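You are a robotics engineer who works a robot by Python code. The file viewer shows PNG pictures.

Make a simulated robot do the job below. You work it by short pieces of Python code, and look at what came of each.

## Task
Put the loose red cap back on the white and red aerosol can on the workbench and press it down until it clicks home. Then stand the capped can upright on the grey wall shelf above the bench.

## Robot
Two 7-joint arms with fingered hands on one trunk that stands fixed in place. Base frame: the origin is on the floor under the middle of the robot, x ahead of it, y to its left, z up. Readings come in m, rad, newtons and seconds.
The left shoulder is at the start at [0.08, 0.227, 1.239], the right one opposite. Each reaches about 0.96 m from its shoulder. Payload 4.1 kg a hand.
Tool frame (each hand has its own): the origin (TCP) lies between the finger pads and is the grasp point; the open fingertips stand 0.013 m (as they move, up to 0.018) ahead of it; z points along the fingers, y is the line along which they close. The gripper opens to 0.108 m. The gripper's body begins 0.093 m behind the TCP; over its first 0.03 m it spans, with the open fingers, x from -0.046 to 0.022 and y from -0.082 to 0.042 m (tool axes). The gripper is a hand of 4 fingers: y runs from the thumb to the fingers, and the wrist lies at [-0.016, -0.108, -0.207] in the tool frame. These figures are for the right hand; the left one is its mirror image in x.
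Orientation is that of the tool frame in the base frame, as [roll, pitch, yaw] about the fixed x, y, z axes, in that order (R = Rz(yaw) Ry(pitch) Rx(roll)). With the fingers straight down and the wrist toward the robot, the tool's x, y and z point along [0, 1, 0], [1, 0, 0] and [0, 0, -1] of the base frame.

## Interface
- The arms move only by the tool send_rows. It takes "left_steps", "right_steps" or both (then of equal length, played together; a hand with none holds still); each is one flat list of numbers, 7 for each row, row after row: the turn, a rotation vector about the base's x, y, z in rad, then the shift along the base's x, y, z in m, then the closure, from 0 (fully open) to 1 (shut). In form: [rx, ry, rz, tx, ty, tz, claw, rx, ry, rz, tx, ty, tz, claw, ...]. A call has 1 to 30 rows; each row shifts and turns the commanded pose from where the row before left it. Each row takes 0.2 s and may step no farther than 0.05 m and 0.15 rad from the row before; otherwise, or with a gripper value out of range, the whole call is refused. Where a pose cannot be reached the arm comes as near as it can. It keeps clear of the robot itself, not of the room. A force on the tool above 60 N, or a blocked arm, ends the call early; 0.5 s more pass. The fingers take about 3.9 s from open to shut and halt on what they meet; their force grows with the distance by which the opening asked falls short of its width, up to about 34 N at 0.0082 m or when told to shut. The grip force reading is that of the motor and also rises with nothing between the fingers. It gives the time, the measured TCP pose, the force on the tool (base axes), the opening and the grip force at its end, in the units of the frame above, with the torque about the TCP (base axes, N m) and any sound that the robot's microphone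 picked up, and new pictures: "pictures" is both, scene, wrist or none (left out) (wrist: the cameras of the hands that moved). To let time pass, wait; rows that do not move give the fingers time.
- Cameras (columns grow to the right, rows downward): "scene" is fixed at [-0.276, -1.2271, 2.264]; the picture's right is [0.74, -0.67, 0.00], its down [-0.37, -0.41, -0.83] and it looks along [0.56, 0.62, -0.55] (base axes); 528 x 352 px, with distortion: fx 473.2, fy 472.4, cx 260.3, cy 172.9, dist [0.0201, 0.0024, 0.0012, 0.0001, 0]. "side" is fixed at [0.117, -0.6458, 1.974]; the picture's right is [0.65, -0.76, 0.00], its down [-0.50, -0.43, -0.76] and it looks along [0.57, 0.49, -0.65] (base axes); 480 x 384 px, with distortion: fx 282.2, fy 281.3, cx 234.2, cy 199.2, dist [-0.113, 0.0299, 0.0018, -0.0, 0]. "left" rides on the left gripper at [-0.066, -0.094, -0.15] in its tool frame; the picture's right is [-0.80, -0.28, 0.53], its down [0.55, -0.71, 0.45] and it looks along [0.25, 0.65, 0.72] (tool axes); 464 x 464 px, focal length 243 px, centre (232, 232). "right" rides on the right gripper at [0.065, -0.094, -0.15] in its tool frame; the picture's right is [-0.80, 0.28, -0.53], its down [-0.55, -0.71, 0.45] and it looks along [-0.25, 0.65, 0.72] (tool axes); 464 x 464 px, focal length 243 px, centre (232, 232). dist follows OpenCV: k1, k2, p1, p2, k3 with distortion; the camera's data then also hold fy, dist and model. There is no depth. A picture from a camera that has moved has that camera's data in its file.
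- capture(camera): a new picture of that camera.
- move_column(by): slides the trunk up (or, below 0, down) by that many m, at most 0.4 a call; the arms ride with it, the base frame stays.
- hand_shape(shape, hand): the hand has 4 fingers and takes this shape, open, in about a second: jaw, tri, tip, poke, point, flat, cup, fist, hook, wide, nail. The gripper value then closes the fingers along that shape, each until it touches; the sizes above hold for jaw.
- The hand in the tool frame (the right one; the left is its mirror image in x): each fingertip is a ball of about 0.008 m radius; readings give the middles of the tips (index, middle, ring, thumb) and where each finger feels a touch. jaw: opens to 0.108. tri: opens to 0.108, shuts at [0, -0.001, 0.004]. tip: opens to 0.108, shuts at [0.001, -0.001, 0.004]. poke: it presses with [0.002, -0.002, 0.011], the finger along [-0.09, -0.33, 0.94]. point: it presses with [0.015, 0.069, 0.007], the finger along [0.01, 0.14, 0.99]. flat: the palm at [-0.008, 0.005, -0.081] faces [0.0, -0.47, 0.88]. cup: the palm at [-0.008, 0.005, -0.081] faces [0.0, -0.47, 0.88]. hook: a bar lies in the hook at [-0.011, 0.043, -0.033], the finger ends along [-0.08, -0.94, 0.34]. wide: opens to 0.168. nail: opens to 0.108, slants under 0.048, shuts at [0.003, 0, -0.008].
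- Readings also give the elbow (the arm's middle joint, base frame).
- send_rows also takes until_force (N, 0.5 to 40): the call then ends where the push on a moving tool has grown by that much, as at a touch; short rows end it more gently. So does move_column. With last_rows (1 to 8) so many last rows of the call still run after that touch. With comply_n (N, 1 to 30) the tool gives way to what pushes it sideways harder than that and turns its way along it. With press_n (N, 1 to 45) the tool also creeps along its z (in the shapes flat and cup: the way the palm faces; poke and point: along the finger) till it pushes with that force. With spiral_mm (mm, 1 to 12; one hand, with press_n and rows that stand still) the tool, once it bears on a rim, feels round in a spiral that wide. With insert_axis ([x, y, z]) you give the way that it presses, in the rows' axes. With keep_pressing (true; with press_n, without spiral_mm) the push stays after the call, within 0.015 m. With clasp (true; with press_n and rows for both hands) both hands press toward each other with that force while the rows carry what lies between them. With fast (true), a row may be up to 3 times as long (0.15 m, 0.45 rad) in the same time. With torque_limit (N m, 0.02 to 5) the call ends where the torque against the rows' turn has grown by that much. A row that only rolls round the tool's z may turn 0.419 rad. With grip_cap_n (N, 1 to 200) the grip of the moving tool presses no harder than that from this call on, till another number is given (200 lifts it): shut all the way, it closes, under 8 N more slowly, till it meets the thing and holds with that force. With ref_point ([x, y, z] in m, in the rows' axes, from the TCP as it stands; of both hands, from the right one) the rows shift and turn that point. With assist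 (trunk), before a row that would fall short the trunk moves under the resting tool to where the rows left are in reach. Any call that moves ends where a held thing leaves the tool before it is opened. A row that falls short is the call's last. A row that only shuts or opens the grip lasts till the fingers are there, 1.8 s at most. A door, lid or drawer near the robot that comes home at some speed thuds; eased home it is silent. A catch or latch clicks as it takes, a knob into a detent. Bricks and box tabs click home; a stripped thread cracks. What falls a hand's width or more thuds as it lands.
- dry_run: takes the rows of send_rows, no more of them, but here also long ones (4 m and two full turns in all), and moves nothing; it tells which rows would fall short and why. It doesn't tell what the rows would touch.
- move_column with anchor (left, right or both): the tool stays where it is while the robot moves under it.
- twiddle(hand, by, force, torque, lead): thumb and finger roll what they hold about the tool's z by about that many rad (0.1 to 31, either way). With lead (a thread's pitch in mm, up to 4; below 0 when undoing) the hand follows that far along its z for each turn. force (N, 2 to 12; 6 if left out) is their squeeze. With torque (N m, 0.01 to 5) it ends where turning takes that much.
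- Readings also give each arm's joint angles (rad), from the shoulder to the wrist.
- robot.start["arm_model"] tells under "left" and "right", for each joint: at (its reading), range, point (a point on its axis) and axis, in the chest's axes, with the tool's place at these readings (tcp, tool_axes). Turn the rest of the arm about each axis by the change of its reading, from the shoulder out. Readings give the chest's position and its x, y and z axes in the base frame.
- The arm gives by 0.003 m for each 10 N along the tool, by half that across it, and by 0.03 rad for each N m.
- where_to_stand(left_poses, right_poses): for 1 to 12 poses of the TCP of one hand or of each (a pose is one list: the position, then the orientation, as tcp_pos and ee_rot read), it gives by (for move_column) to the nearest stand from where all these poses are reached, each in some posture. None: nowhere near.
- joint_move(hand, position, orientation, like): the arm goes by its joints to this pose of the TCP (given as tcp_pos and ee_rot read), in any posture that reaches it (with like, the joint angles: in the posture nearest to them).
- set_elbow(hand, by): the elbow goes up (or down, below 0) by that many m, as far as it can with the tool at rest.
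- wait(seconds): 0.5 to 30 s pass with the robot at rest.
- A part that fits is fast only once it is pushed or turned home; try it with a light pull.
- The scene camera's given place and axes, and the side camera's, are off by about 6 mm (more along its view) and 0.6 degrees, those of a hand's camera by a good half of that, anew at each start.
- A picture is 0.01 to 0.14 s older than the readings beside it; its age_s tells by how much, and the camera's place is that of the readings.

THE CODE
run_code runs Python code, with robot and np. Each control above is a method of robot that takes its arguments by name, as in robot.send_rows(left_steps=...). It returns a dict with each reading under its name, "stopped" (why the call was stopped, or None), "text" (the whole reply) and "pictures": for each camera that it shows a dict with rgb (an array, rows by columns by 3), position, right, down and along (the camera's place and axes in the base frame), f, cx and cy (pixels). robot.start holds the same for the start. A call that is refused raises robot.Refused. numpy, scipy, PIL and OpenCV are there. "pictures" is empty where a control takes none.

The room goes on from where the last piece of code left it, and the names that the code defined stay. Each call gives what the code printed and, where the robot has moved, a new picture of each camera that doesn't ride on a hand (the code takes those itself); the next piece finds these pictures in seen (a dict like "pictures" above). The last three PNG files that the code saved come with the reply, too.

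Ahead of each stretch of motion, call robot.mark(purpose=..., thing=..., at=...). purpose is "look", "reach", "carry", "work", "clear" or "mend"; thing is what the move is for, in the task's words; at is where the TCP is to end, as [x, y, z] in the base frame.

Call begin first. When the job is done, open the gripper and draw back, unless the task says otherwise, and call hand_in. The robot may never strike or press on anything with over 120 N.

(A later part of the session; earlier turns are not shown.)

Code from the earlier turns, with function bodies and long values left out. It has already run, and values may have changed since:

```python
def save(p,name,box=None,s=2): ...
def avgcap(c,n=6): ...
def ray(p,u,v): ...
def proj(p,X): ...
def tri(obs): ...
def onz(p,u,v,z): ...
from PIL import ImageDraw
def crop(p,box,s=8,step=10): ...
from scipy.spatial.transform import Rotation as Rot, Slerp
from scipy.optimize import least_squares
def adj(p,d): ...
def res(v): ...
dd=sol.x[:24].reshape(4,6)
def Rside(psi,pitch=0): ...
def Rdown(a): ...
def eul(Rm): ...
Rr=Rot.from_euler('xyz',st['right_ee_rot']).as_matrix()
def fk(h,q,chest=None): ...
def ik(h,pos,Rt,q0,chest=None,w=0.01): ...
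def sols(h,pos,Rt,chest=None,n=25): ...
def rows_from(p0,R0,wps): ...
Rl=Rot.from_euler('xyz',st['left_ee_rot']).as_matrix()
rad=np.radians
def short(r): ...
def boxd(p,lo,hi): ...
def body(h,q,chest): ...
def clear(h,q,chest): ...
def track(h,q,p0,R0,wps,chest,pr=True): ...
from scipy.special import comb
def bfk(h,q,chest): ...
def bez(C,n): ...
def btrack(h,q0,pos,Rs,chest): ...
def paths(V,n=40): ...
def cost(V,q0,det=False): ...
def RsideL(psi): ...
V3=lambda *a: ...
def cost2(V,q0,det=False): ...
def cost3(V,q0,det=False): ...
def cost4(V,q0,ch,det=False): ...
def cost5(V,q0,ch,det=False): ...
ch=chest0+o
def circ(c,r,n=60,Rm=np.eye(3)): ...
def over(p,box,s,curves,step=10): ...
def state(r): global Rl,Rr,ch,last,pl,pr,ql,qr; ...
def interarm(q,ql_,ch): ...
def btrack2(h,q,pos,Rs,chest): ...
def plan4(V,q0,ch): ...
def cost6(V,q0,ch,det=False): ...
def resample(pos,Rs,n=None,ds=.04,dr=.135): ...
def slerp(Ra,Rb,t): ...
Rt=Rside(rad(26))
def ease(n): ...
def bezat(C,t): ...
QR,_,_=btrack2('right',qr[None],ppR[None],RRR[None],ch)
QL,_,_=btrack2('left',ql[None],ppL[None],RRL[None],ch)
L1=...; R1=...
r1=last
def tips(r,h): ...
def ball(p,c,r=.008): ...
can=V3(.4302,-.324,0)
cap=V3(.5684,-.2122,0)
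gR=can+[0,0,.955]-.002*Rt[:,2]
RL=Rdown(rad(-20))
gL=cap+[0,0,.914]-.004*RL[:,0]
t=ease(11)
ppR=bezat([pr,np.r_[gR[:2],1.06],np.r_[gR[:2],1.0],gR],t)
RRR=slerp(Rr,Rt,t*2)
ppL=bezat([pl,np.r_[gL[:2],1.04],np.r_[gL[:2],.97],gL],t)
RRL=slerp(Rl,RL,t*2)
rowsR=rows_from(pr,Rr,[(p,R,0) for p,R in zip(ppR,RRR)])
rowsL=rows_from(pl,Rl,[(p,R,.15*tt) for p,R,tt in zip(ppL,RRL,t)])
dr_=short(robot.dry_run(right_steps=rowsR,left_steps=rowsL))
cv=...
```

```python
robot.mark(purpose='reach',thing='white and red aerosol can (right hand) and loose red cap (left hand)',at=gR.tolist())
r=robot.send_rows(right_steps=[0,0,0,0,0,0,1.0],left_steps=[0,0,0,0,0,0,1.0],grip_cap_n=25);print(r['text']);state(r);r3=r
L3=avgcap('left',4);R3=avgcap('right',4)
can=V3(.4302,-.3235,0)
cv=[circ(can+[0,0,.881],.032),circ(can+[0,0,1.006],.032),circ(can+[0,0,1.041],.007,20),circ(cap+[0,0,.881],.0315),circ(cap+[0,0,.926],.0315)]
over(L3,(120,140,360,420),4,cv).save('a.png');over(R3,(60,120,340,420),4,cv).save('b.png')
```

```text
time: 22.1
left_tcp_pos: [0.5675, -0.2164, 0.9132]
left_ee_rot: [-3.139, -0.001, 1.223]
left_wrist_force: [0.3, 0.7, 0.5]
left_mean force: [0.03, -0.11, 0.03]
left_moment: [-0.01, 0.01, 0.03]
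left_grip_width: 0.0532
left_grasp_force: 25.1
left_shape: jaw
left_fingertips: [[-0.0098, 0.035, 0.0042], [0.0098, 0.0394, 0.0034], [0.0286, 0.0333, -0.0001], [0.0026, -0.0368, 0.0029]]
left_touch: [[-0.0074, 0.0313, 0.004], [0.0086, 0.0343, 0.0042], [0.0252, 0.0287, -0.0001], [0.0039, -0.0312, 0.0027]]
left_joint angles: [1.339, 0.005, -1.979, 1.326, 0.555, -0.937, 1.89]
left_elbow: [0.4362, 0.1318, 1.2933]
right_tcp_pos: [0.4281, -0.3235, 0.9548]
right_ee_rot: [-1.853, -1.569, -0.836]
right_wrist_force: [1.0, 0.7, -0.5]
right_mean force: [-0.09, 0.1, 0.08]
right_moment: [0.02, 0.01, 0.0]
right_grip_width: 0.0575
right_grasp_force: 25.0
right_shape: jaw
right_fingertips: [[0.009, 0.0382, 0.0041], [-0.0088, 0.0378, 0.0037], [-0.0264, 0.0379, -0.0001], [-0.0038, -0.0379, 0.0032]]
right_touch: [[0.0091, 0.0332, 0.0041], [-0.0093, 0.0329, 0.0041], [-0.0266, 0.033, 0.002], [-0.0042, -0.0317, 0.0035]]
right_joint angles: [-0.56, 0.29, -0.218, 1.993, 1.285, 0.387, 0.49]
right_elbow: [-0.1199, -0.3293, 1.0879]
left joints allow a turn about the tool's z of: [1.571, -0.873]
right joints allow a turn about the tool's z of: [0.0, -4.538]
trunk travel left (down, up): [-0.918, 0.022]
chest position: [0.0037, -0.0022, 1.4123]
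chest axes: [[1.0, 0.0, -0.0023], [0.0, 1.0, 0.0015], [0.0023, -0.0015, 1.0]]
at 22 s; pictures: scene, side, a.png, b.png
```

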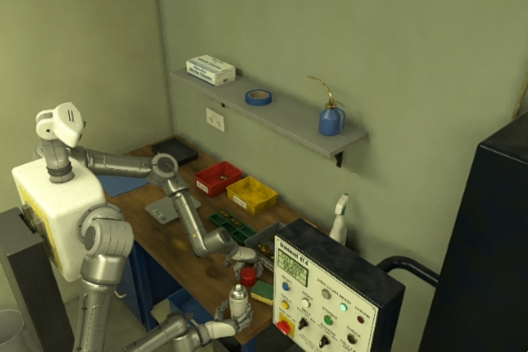

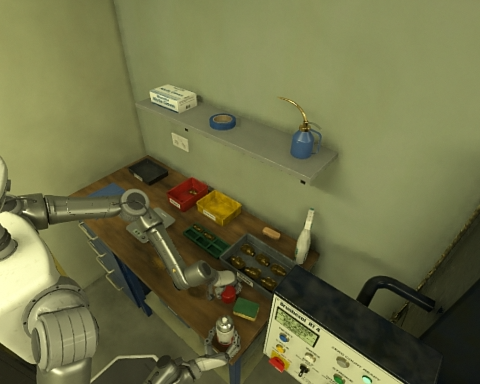

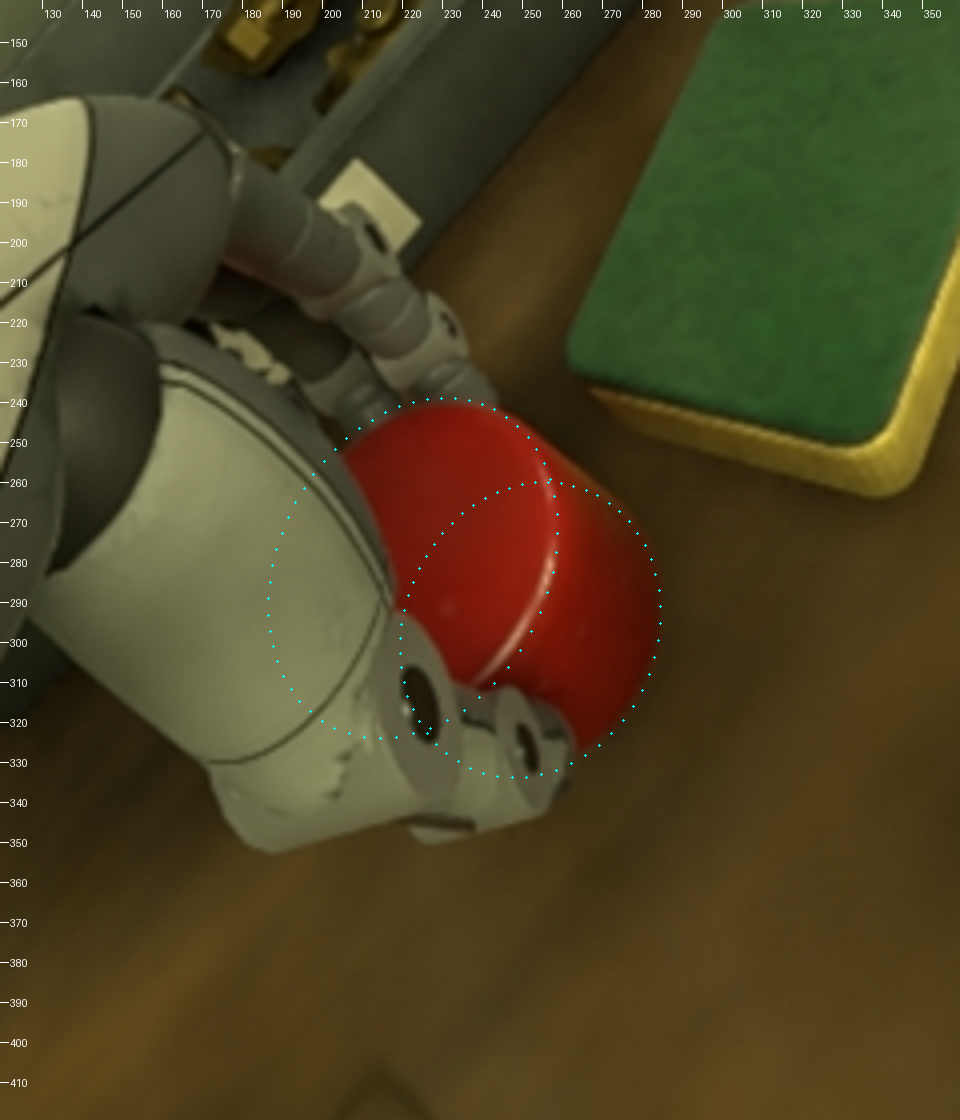

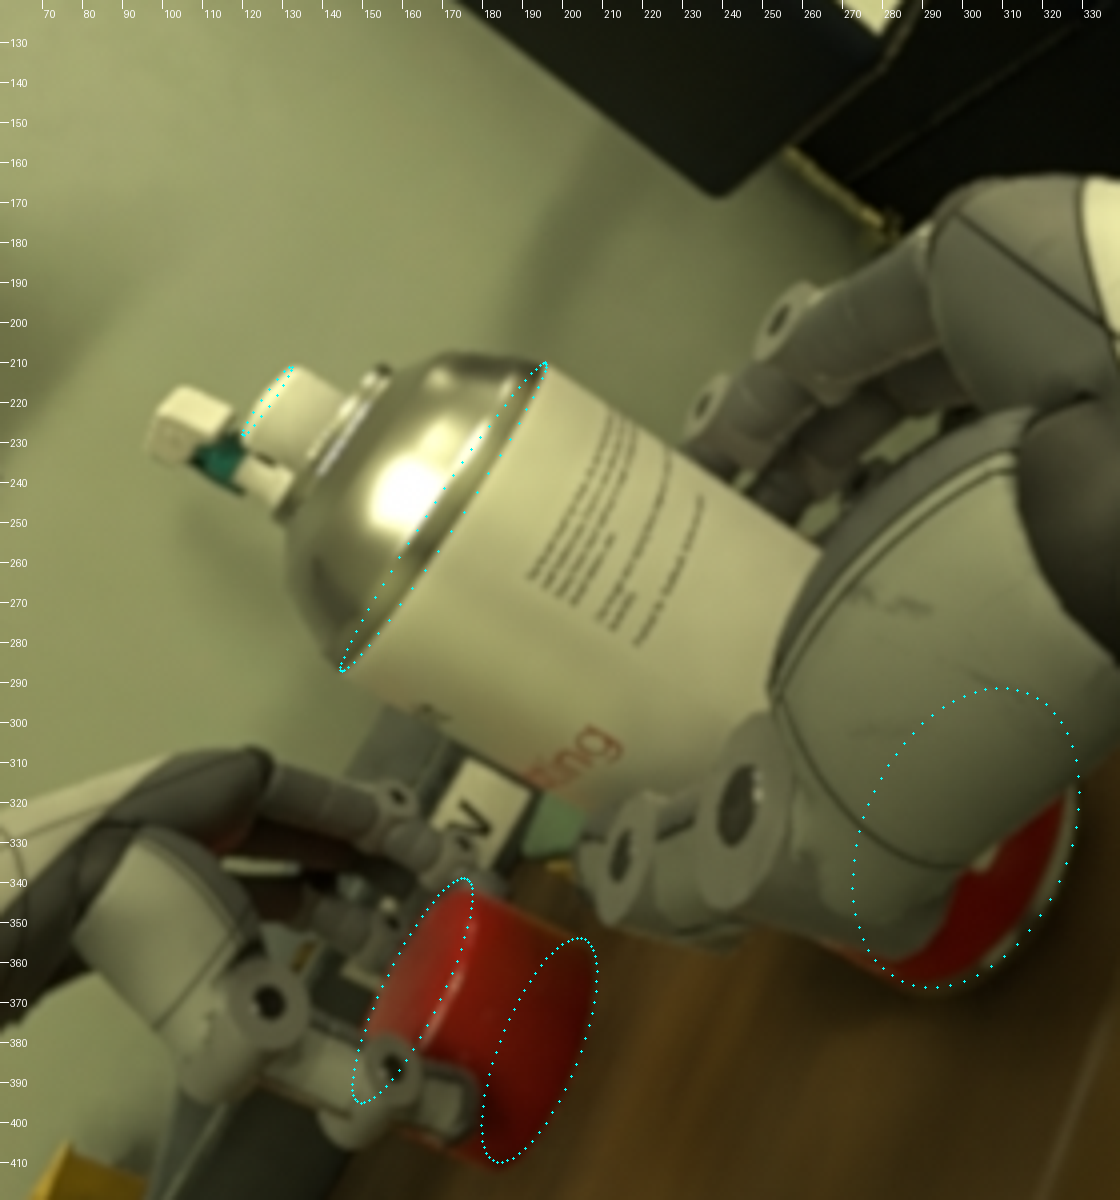

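```python
def cfit(pts):
    pts=np.array(pts)[:,:2];s=least_squares(lambda v:np.linalg.norm(pts-v[:2],axis=1)-v[2],[0,0,.03]);return s.x,s.fun
print(cfit(r3['left_touch']),cfit(r3['left_fingertips']))
capT=V3(.0065,.001,.032)   # middle of the cap's rim in the left tool frame
can=V3(.4318,-.3225,0)
RL2=Rdown(rad(-35));tgt=can+[0,0,1.047]-RL2@capT
t=ease(16)
ppL=bezat([pl,pl+[0,0,.13],[.53,-.24,1.13],tgt+[0,0,.055],tgt],t);RRL=slerp(Rl,RL2,(t-.1)/.8)
print(np.c_[ppL,np.linalg.norm(ppL[:,:2]-tgt[:2],axis=1)].round(3))
rowsL=rows_from(pl,Rl,[(p,R,1) for p,R in zip(ppL,RRL)])
dr_=short(robot.dry_run(left_steps=rowsL));print(dr_)
if 'every row is in reach' in dr_:
    robot.mark(purpose='carry',thing='loose red cap',at=(tgt-[0,0,.04]).tolist())
    r=robot.send_rows(left_steps=rowsL);print(r['text']);state(r);r4=r
    L4=avgcap('left',4);R4=avgcap('right',4)
    def cvs():
        c=pl+Rl@capT
        return [circ(can+[0,0,.881],.0325),circ(can+[0,0,1.006],.0325),circ(c,.0325,60,Rl),circ(c-.045*Rl[:,2],.0315,60,Rl)]
    over(L4,(160,200,380,420),5,cvs()).save('a.png');over(R4,(0,100,260,340),4,cvs()).save('b.png')
```

```text
(array([0.0066, 0.0015, 0.0329]), array([ 0.    , -0.0001,  0.    , -0.    ])) (array([0.0079, 0.0011, 0.0383]), array([-0.    ,  0.0001, -0.    ,  0.    ]))
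[[ 0.567 -0.217  0.932  0.178]
 [ 0.566 -0.217  0.954  0.177]
 [ 0.563 -0.219  0.979  0.174]
 [ 0.558 -0.223  1.005  0.167]
 [ 0.55  -0.229  1.031  0.158]
 [ 0.539 -0.237  1.055  0.144]
 [ 0.526 -0.247  1.076  0.127]
 [ 0.51  -0.26   1.093  0.106]
 [ 0.492 -0.274  1.104  0.084]
 [ 0.475 -0.288  1.11   0.062]
 [ 0.459 -0.3    1.111  0.042]
 [ 0.447 -0.311  1.108  0.025]
 [ 0.437 -0.319  1.102  0.013]
 [ 0.431 -0.324  1.095  0.005]
 [ 0.428 -0.327  1.086  0.001]
 [ 0.427 -0.327  1.079  0.   ]]
{'every row is in reach': ''}
time: 25.8
left_tcp_pos: [0.4285, -0.3272, 1.0795]
left_ee_rot: [-3.141, -0.001, 0.957]
left_wrist_force: [-0.4, 0.8, -0.9]
left_moment: [0.03, -0.02, -0.02]
left_grip_width: 0.0532
left_grasp_force: 25.1
left_shape: jaw
left_fingertips: [[-0.0098, 0.035, 0.0042], [0.0087, 0.0388, 0.0035], [0.0268, 0.0335, 0.0016], [0.0026, -0.0368, 0.0029]]
left_touch: [[-0.0082, 0.0308, 0.0041], [0.009, 0.0343, 0.0039], [0.0241, 0.0283, 0.0011], [0.004, -0.0313, 0.0036]]
left_joint angles: [1.656, -0.084, -1.752, 1.676, 0.752, -1.143, 1.819]
left_elbow: [0.434, 0.0635, 1.4042]
right_tcp_pos: [0.4283, -0.3239, 0.9547]
right_ee_rot: [0.744, -1.57, 2.85]
right_wrist_force: [-0.7, 0.4, -0.5]
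right_moment: [0.01, 0.05, -0.05]
right_grip_width: 0.0551
right_grasp_force: 24.7
right_shape: jaw
right_fingertips: [[0.009, 0.0382, 0.0041], [-0.0088, 0.0378, 0.0037], [-0.0264, 0.0379, -0.0001], [-0.0038, -0.0379, 0.0032]]
right_touch: [[0.008, 0.0326, 0.0033], [-0.0092, 0.0336, 0.004], [-0.0268, 0.033, 0.0008], [-0.0031, -0.0315, 0.0026]]
right_joint angles: [-0.56, 0.29, -0.218, 1.993, 1.286, 0.387, 0.489]
right_elbow: [-0.1184, -0.3275, 1.0857]
left joints allow a turn about the tool's z of: [0.873, -0.175]
trunk travel left (down, up): [-0.918, 0.022]
chest position: [0.0034, -0.0028, 1.4123]
chest axes: [[1.0, 0.0, -0.0021], [0.0, 1.0, 0.0019], [0.0021, -0.0019, 1.0]]
at 26 s; pictures: scene, side, a.png, b.png
```

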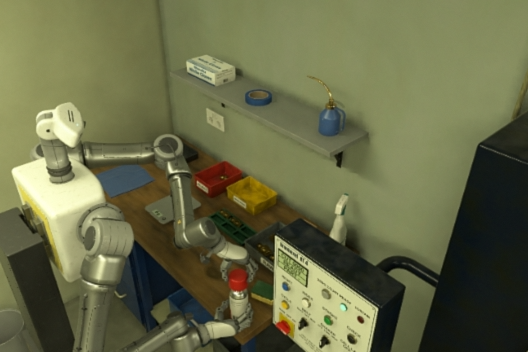

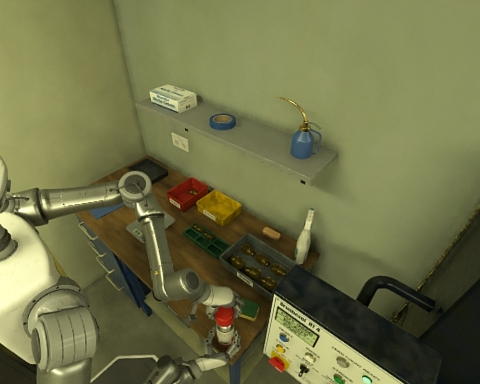

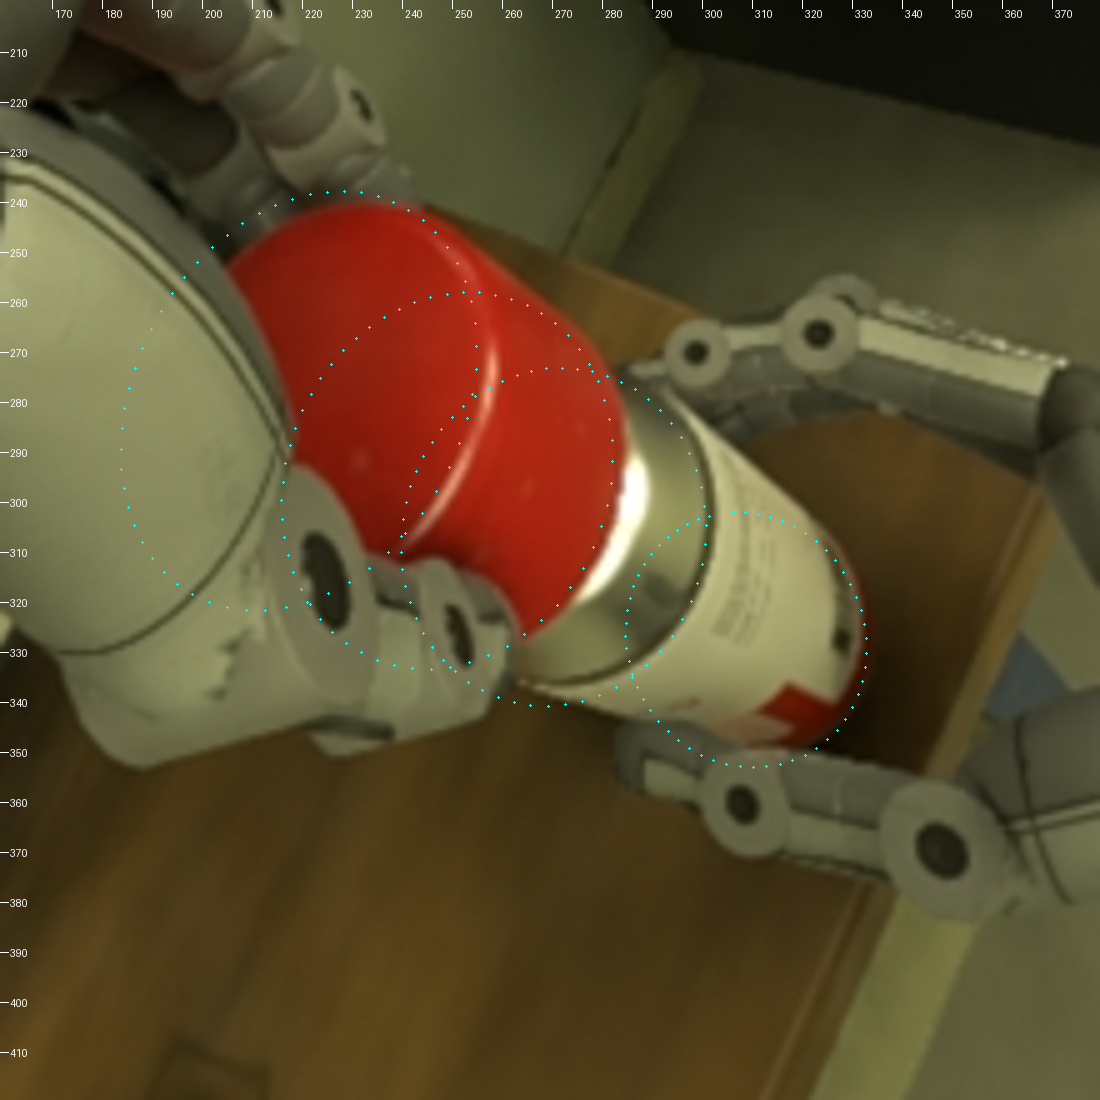

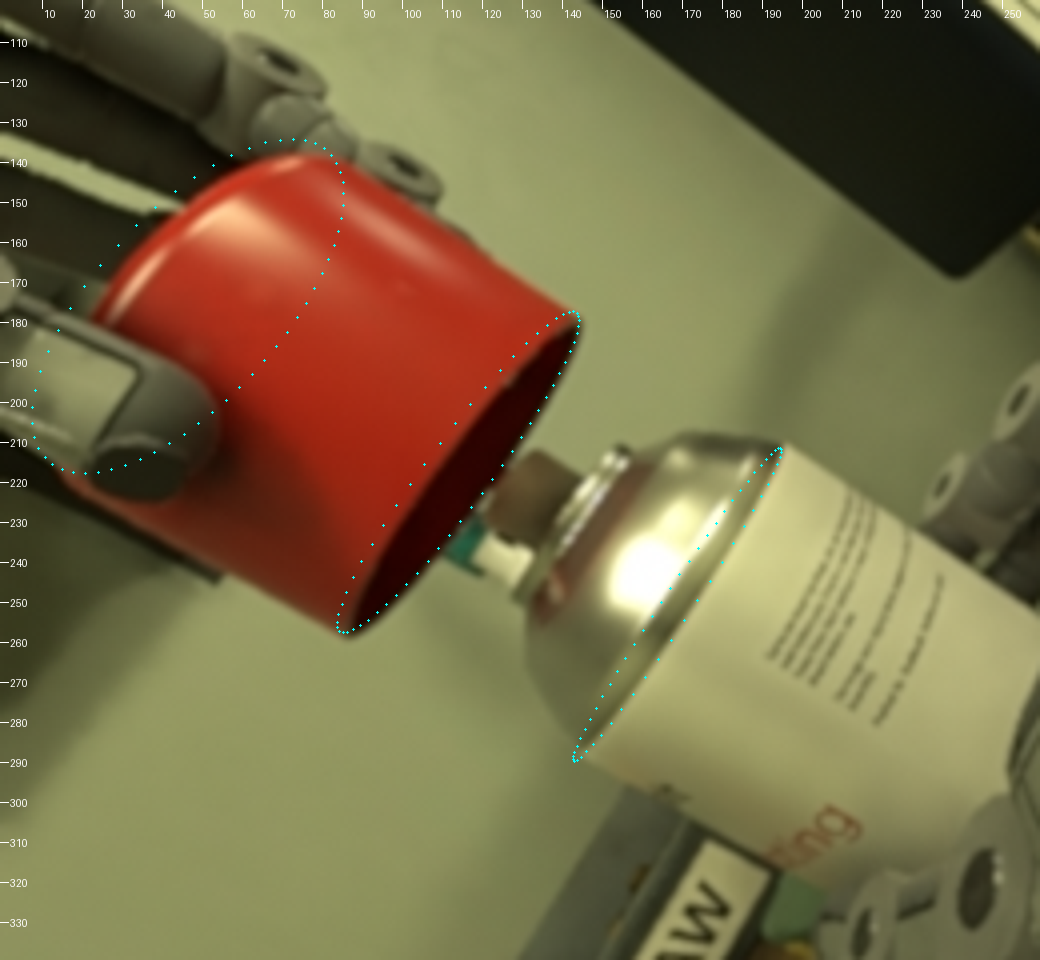

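```python
from scipy.ndimage import map_coordinates,gaussian_filter
def edges(p,C,sel,w=5,mode='red'):
    uv=proj(p,C);tn=np.gradient(uv,axis=0);tn/=np.linalg.norm(tn,axis=1)[:,None];nm=np.c_[tn[:,1],-tn[:,0]]
    im=p['rgb'];f=(im[...,0]-im[...,1]) if mode=='red' else im[...,1]
    out=[];s=np.arange(-w,w+.01,.1)
    for q,n in zip(uv,nm):
        if not sel(*q): continue
        if n@(q-uv.mean(0))<0:n=-n
        v=map_coordinates(f,[q[1]+s*n[1],q[0]+s*n[0]],order=3);g_=gaussian_filter(np.gradient(v),4)
        k=np.argmin(g_) if mode=='red' else np.argmax(g_)
        out.append(q+s[k]*n)
    return np.array(out)
c0=pl+Rl@capT
eLc=edges(L4,circ(c0,.0325,90),lambda u,v:u>266 and v<326)
eLs=edges(L4,circ(can+[0,0,1.006],.0325,90),lambda u,v:(u>294) or (v>330 and u>272),mode='g')
eRc=edges(R4,circ(c0-[0,0,.001],.0325,90)[30:60],lambda u,v:True,w=4)
def cdist(p,c,r_,pts):
    uv=proj(p,circ(c,r_,720));dd_=np.linalg.norm(pts[:,None]-uv[None],axis=2);k=dd_.argmin(1);tn=np.gradient(uv,axis=0)[k];tn/=np.linalg.norm(tn,axis=1)[:,None]
    return np.cross(tn,pts-uv[k])
def sil(p,c,r_,pts):
    o_=[]
    for u,v in pts:
        o,d=ray(p,u,v);n=np.cross(d,[0,0,1]);n/=np.linalg.norm(n);o_.append((abs(n@(c-o))-r_)*243/.18)
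    return np.array(o_)
def lin(p,a,n,mode):
    im=p['rgb'];f=(im[...,0]-im[...,1]) if mode=='red' else im[...,0];s=np.arange(-4,4,.1);n=np.array(n)/np.linalg.norm(n)
    v=map_coordinates(f,[a[1]+s*n[1],a[0]+s*n[0]],order=3);k=np.argmax(abs(gaussian_filter(np.gradient(v),4)));return np.array(a)+s[k]*n
sc_=np.array([lin(R4,(138,174),(.55,-.83),'red'),lin(R4,(79,255.5),(-.5,.86),'red')]);ss_=np.array([lin(R4,(202,214.5),(.55,-.83),'r'),lin(R4,(160,297),(-.5,.86),'r')])
print(sc_,ss_)
def f(v):
    cn=v[0:3];cp=v[3:6];rc,rp=v[6:8];A=adj(L4,v[8:14]);B=adj(R4,v[14:20])
    return np.r_[cdist(A,cp,rp,eLc)/.7,cdist(A,cn,rc,eLs)/.7,cdist(B,cp,rp,eRc)/1.,sil(B,cp,rp,sc_)/.3,sil(B,cn,rc,ss_)/.3,cdist(B,cn,rc,np.array([[170.3,251.],[187,224.8],[153,276.3]]))/.7,
      v[8:11]/.005,v[11:14]/.003,v[14:17]/.005,v[17:20]/.003,(cp-c0)/[.001,.001,.003],(cn[:2]-can[:2])/[.004,.002],(rc-.0324)/.0003,(rp-.0328)/.0003]
s=least_squares(f,np.r_[can[:2],1.006,c0,.0324,.0326,np.zeros(12)],x_scale=.001,diff_step=None,loss='soft_l1');v=s.x
print('can',v[:3],'cap',v[3:6],'r',v[6:8],'diff',v[:3]-v[3:6],s.cost,v[8:]);print(c0)
im=crop(L4,(230,240,330,350),8);d_=ImageDraw.Draw(im)
for u,w_ in (np.r_[eLc,eLs]-[230,240]+.5)*8: d_.ellipse([u-2,w_-2,u+2,w_+2],fill='cyan')
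im.save('a.png')
S4=adj(avgcap('scene'),dd[0]);D4=adj(avgcap('side'),dd[1])
crop(S4,(215,255,265,325),12).save('b.png');crop(D4,(200,295,250,355),12).save('c.png')
```

```text
[[137.6133 174.5835]
 [ 79.3518 254.8948]] [[202.0552 214.4166]
 [160.0503 296.9135]]
can [ 0.4329 -0.3239  1.0052] cap [ 0.4329 -0.3223  1.0465] r [0.0326 0.0323] diff [ 0.     -0.0016 -0.0413] 13.097547154784257 [ 0.0012  0.0007  0.0005  0.0005  0.0017  0.002   0.0015  0.0073  0.      0.0003 -0.0001 -0.0008]
[ 0.4331 -0.3224  1.0475]
at 26 s; pictures: a.png, b.png, c.png
```

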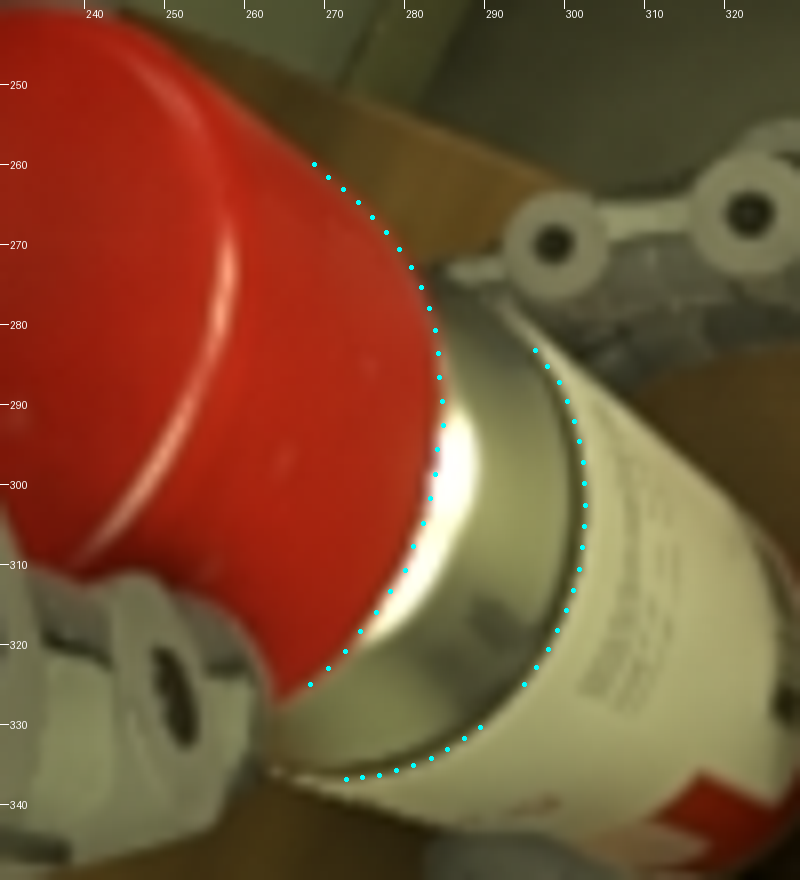

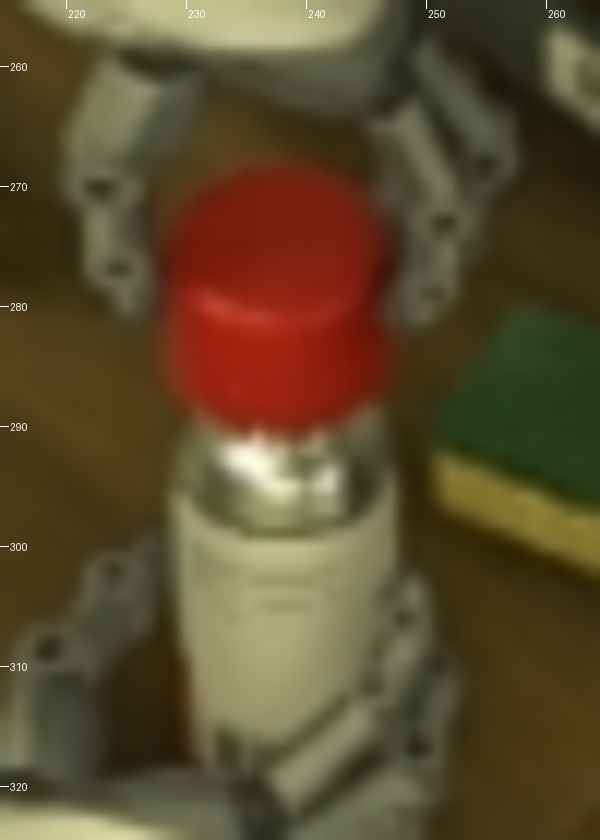

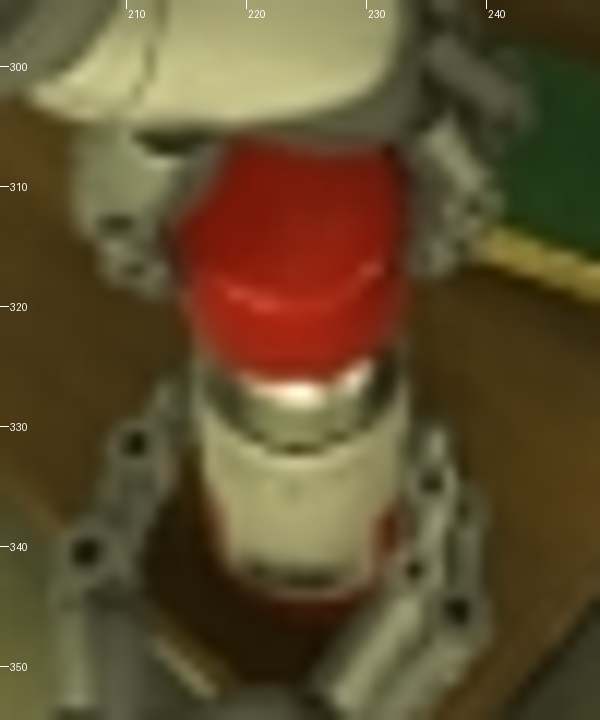

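```python
robot.mark(purpose='carry',thing='loose red cap',at=[.4285,-.3288,1.038])
rowsL=[0,0,0,-.0002,-.001,-.008,1, 0,0,0,0,-.0006,-.008,1, 0,0,0,0,0,-.008,1, 0,0,0,0,0,-.006,1]+[0,0,0,0,0,-.002,1]*6
r=robot.send_rows(left_steps=rowsL,until_force=6);print(r['text']);state(r);r5=r
L5=avgcap('left',3);R5=avgcap('right',3)
crop(L5,(160,200,380,420),4).save('a.png');crop(R5,(40,120,260,340),5).save('b.png')
```

```text
time: 28.4
left_tcp_pos: [0.4272, -0.3277, 1.0443]
left_ee_rot: [-3.138, 0.0, 0.961]
left_wrist_force: [-1.4, 0.6, 1.2]
left_moment: [0.04, 0.06, 0.01]
left_grip_width: 0.0523
left_grasp_force: 25.4
left_shape: jaw
left_fingertips: [[-0.0098, 0.035, 0.0042], [0.0099, 0.0381, 0.0039], [0.0268, 0.0335, 0.0016], [0.0026, -0.0368, 0.0029]]
left_touch: [[-0.0065, 0.0304, 0.0038], [0.009, 0.0342, 0.004], [0.0239, 0.0282, 0.0004], [0.0041, -0.0309, 0.0033]]
left_joint angles: [1.543, -0.119, -1.766, 1.609, 0.677, -1.159, 1.777]
left_elbow: [0.4289, 0.0616, 1.3619]
right_tcp_pos: [0.4283, -0.3238, 0.9547]
right_ee_rot: [-0.983, -1.569, -1.708]
right_wrist_force: [0.4, -0.3, -0.1]
right_moment: [0.0, 0.01, 0.02]
right_grip_width: 0.0551
right_grasp_force: 25.3
right_shape: jaw
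right_fingertips: [[0.009, 0.0382, 0.0041], [-0.0088, 0.0378, 0.0037], [-0.0264, 0.0379, -0.0001], [-0.0038, -0.0379, 0.0032]]
right_touch: [[0.0091, 0.0336, 0.0041], [-0.0099, 0.0331, 0.0046], [-0.0273, 0.0328, 0.0015], [-0.0037, -0.032, 0.0038]]
right_joint angles: [-0.559, 0.288, -0.216, 1.993, 1.286, 0.386, 0.489]
right_elbow: [-0.1179, -0.3279, 1.0847]
left joints allow a turn about the tool's z of: [1.047, -0.349]
trunk travel left (down, up): [-0.919, 0.021]
chest position: [0.0021, -0.0028, 1.4113]
chest axes: [[1.0, 0.0, -0.0018], [0.0, 1.0, 0.0018], [0.0018, -0.0018, 1.0]]
stopped in row 9 (left hand): the force on the tool changed by as much as was asked; the commanded pose now lies on the row's line, as far along as the tool got
at 28 s; pictures: scene, side, a.png, b.png
```

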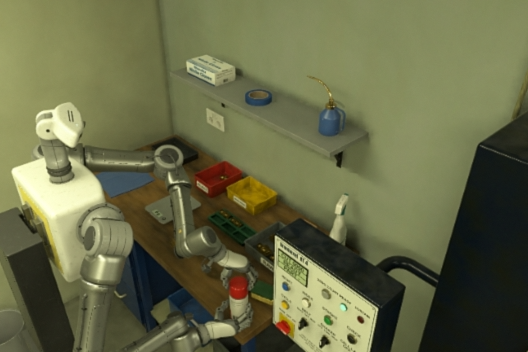

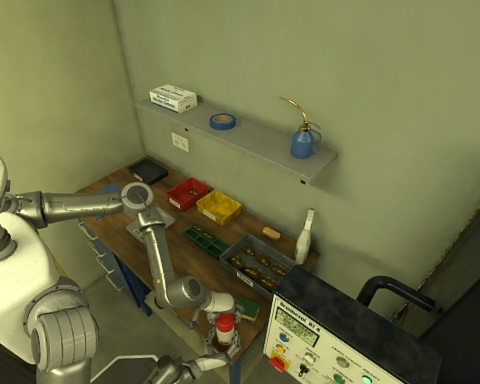

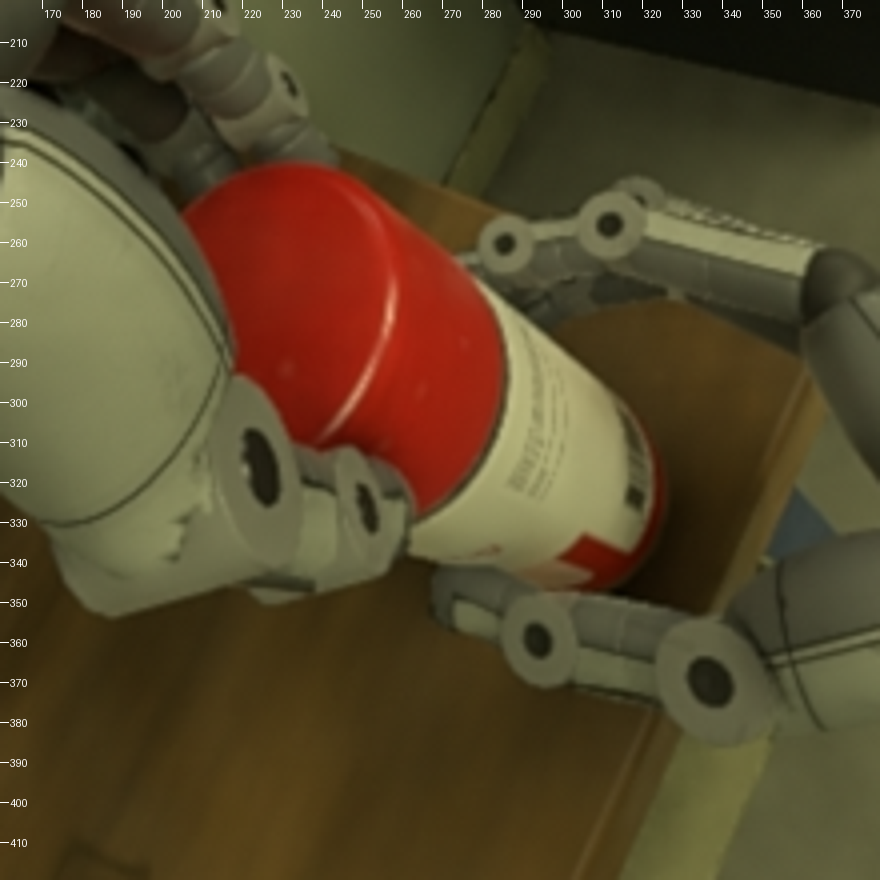

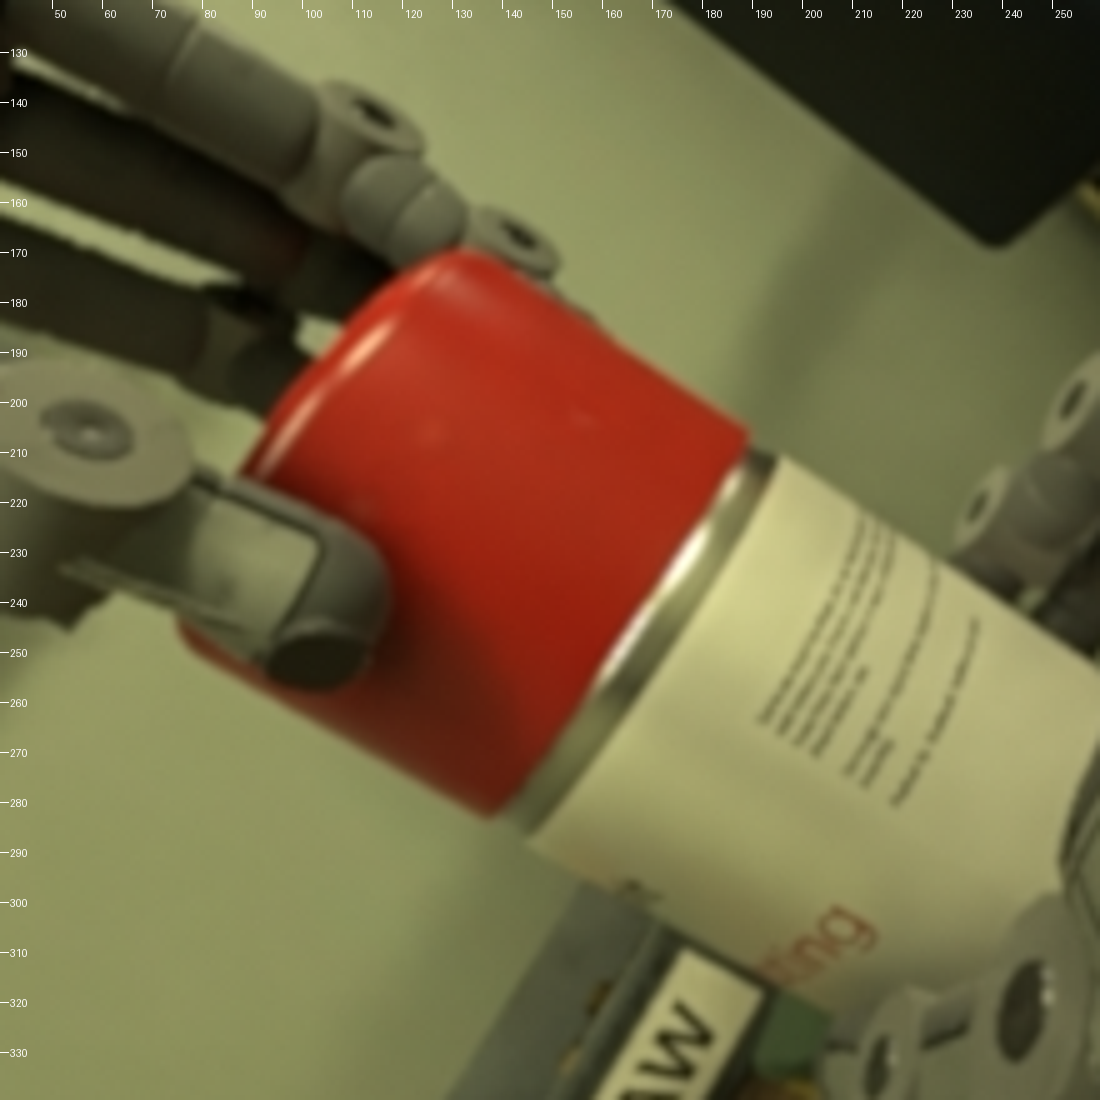

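```python
robot.mark(purpose='work',thing='loose red cap',at=[.4272,-.3277,1.038])
r=robot.send_rows(left_steps=[0,0,0,0,0,0,1]*7,press_n=28,grip_cap_n=34);print(r['text']);state(r);r6=r
L6=avgcap('left',3);R6=avgcap('right',3)
crop(L6,(160,200,380,420),4).save('a.png');crop(R6,(40,120,260,340),5).save('b.png')
```

```text
time: 30.3
left_tcp_pos: [0.4264, -0.3283, 1.0426]
left_ee_rot: [3.134, -0.002, 0.958]
left_wrist_force: [-2.2, 1.8, 28.0]
left_mean force: [-2.51, 1.46, 22.29]
left_moment: [0.09, -0.02, 0.01]
left_grip_width: 0.0506
left_grasp_force: 34.2
left_shape: jaw
left_fingertips: [[-0.0079, 0.0353, 0.0034], [0.0099, 0.0378, 0.0042], [0.0282, 0.032, 0.0], [0.0032, -0.0365, 0.0022]]
left_touch: [[-0.0072, 0.0304, 0.0035], [0.0089, 0.0325, 0.0033], [0.0255, 0.0277, -0.0004], [0.0041, -0.0315, 0.0028]]
left_joint angles: [1.532, -0.126, -1.77, 1.595, 0.665, -1.154, 1.775]
left_elbow: [0.4236, 0.059, 1.3596]
right_tcp_pos: [0.4281, -0.3237, 0.9547]
right_ee_rot: [1.511, -1.571, 2.08]
right_wrist_force: [2.1, -1.7, 0.3]
right_mean force: [2.46, -1.62, 0.01]
right_moment: [-0.03, 0.04, 0.02]
right_grip_width: 0.0551
right_grasp_force: 25.3
right_shape: jaw
right_fingertips: [[0.009, 0.0382, 0.0041], [-0.0086, 0.0384, 0.0042], [-0.0264, 0.0379, -0.0001], [-0.0038, -0.0365, 0.0031]]
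right_touch: [[0.0091, 0.0328, 0.0036], [-0.0094, 0.0328, 0.0043], [-0.0267, 0.033, 0.0011], [-0.004, -0.0315, 0.0039]]
right_joint angles: [-0.555, 0.29, -0.216, 1.988, 1.288, 0.386, 0.49]
right_elbow: [-0.1176, -0.3309, 1.0879]
left joints allow a turn about the tool's z of: [0.873, -0.175]
trunk travel left (down, up): [-0.919, 0.021]
chest position: [0.0004, 0.0004, 1.4111]
chest axes: [[1.0, 0.0, -0.0001], [0.0, 1.0, 0.0004], [0.0001, -0.0004, 1.0]]
heard: snap
at 30 s; pictures: scene, side, a.png, b.png
```

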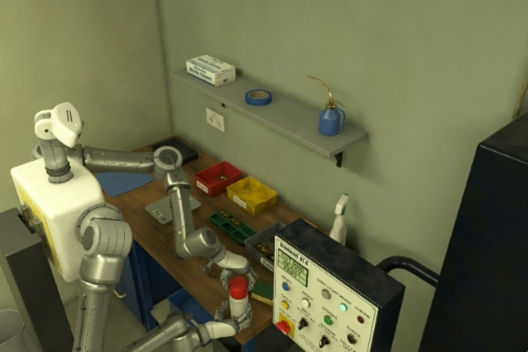

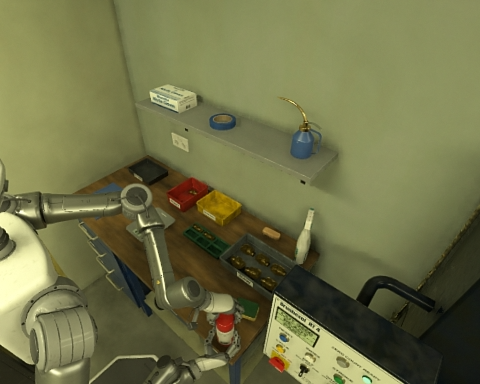

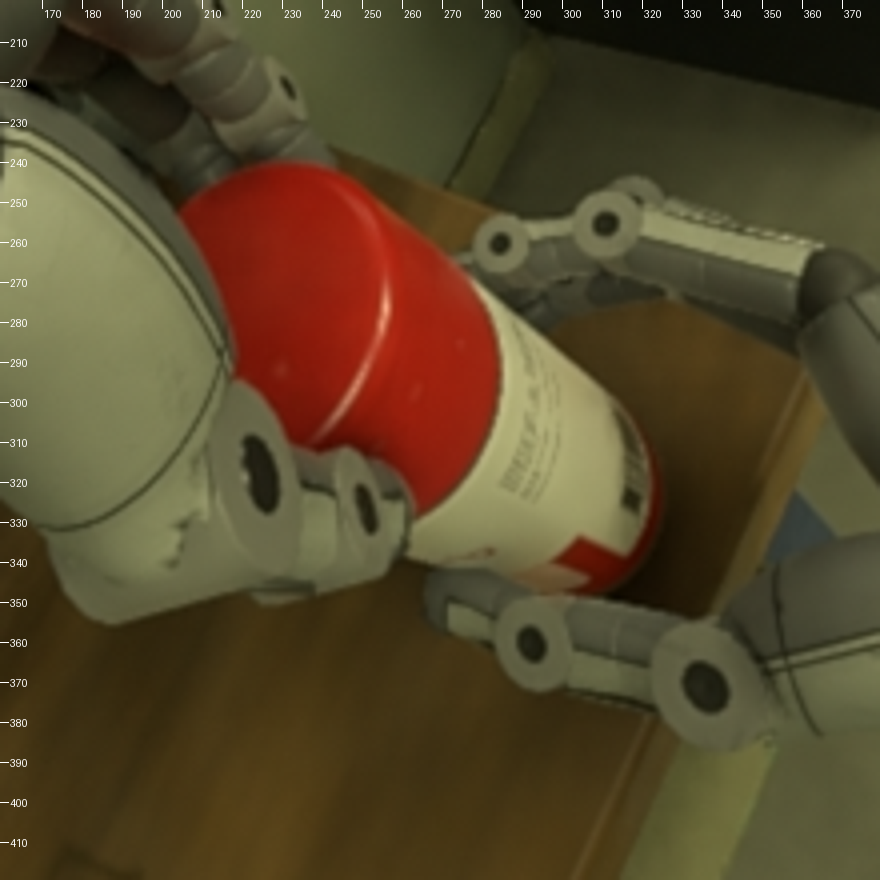

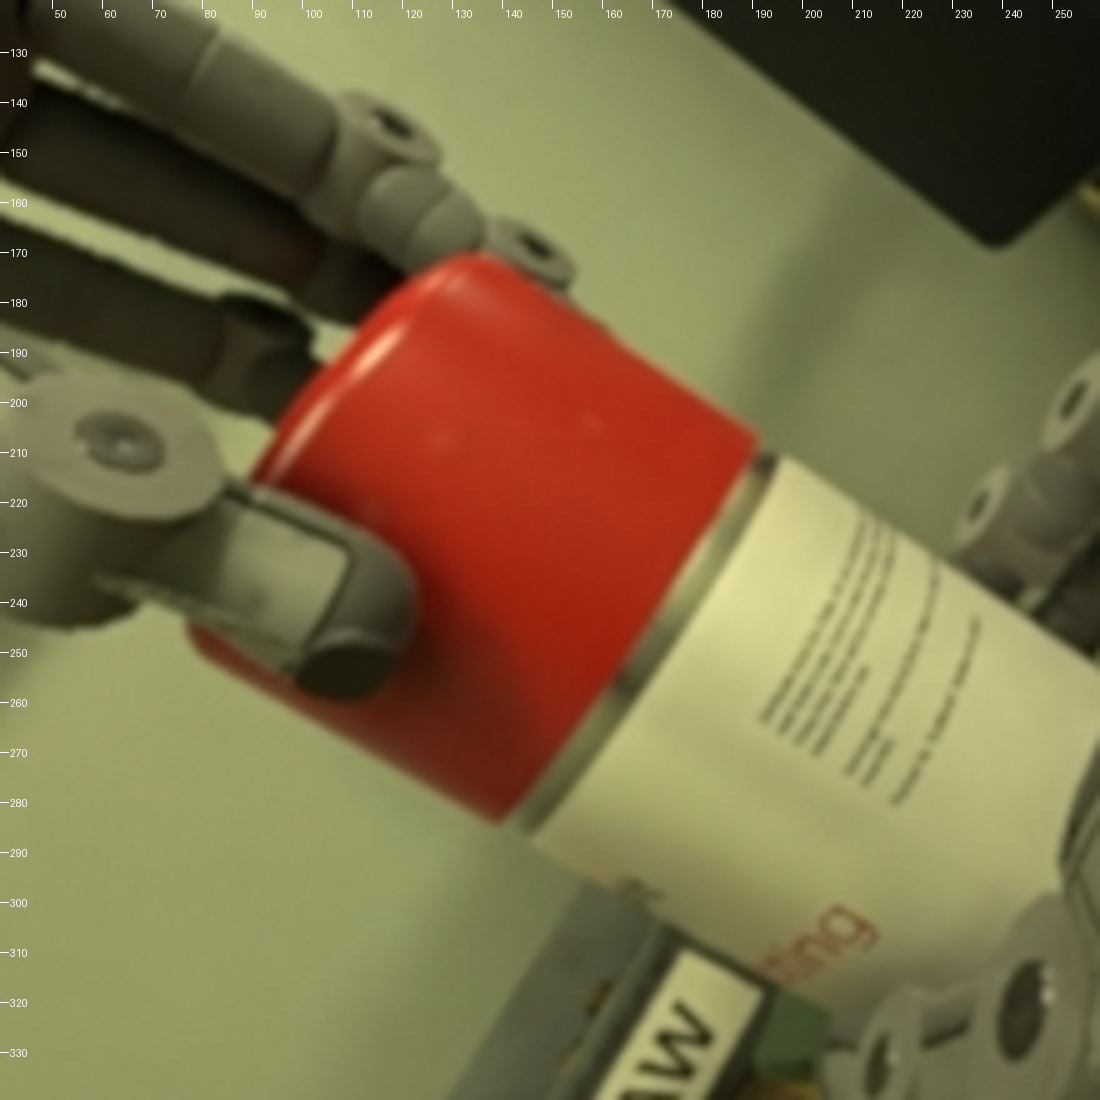

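```python
robot.mark(purpose='work',thing='loose red cap',at=[.4268,-.328,1.044])
try:
    r=robot.send_rows(left_steps=[0,0,0,0,0,0,1]*5,press_n=5,insert_axis=[0,0,1]);print(r['text']);state(r);r7=r
    L7=avgcap('left',3);R7=avgcap('right',3)
    crop(R7,(40,120,260,340),5).save('b.png')
except robot.Refused as e: print('refused',e)
```

```text
time: 31.8
left_tcp_pos: [0.4277, -0.3276, 1.0459]
left_ee_rot: [-3.14, 0.002, 0.96]
left_wrist_force: [-0.8, -0.7, -7.5]
left_mean force: [-1.01, -0.55, 0.03]
left_moment: [-0.07, 0.05, 0.03]
left_grip_width: 0.049
left_grasp_force: 33.0
left_shape: jaw
left_fingertips: [[-0.0079, 0.0353, 0.0034], [0.0099, 0.0378, 0.0042], [0.0281, 0.0335, -0.0002], [0.0026, -0.0362, 0.0031]]
left_touch: [[-0.007, 0.031, 0.0035], [0.0093, 0.034, 0.0039], [0.0249, 0.0276, 0.0002], [0.0033, -0.0314, 0.0026]]
left_joint angles: [1.534, -0.113, -1.758, 1.616, 0.67, -1.166, 1.772]
left_elbow: [0.4266, 0.0639, 1.3609]
right_tcp_pos: [0.4278, -0.3253, 0.9582]
right_ee_rot: [-1.559, -1.569, -1.133]
right_wrist_force: [1.1, 0.6, 4.3]
right_mean force: [0.33, 0.51, 2.83]
right_moment: [-0.04, 0.02, -0.04]
right_grip_width: 0.0551
right_grasp_force: 24.8
right_shape: jaw
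right_fingertips: [[0.009, 0.0382, 0.0041], [-0.0088, 0.0386, 0.0044], [-0.0264, 0.0379, -0.0001], [-0.0043, -0.0373, 0.0027]]
right_touch: [[0.0089, 0.0331, 0.0046], [-0.0091, 0.0336, 0.0042], [-0.0276, 0.0326, 0.0007], [-0.0038, -0.0314, 0.003]]
right_joint angles: [-0.56, 0.286, -0.215, 1.998, 1.29, 0.382, 0.483]
right_elbow: [-0.1216, -0.3252, 1.0856]
left joints allow a turn about the tool's z of: [1.047, -0.349]
trunk travel left (down, up): [-0.919, 0.021]
chest position: [0.0055, -0.0028, 1.4107]
chest axes: [[1.0, 0.0, -0.0024], [0.0, 1.0, 0.0023], [0.0024, -0.0023, 1.0]]
at 32 s; pictures: scene, side, b.png
```

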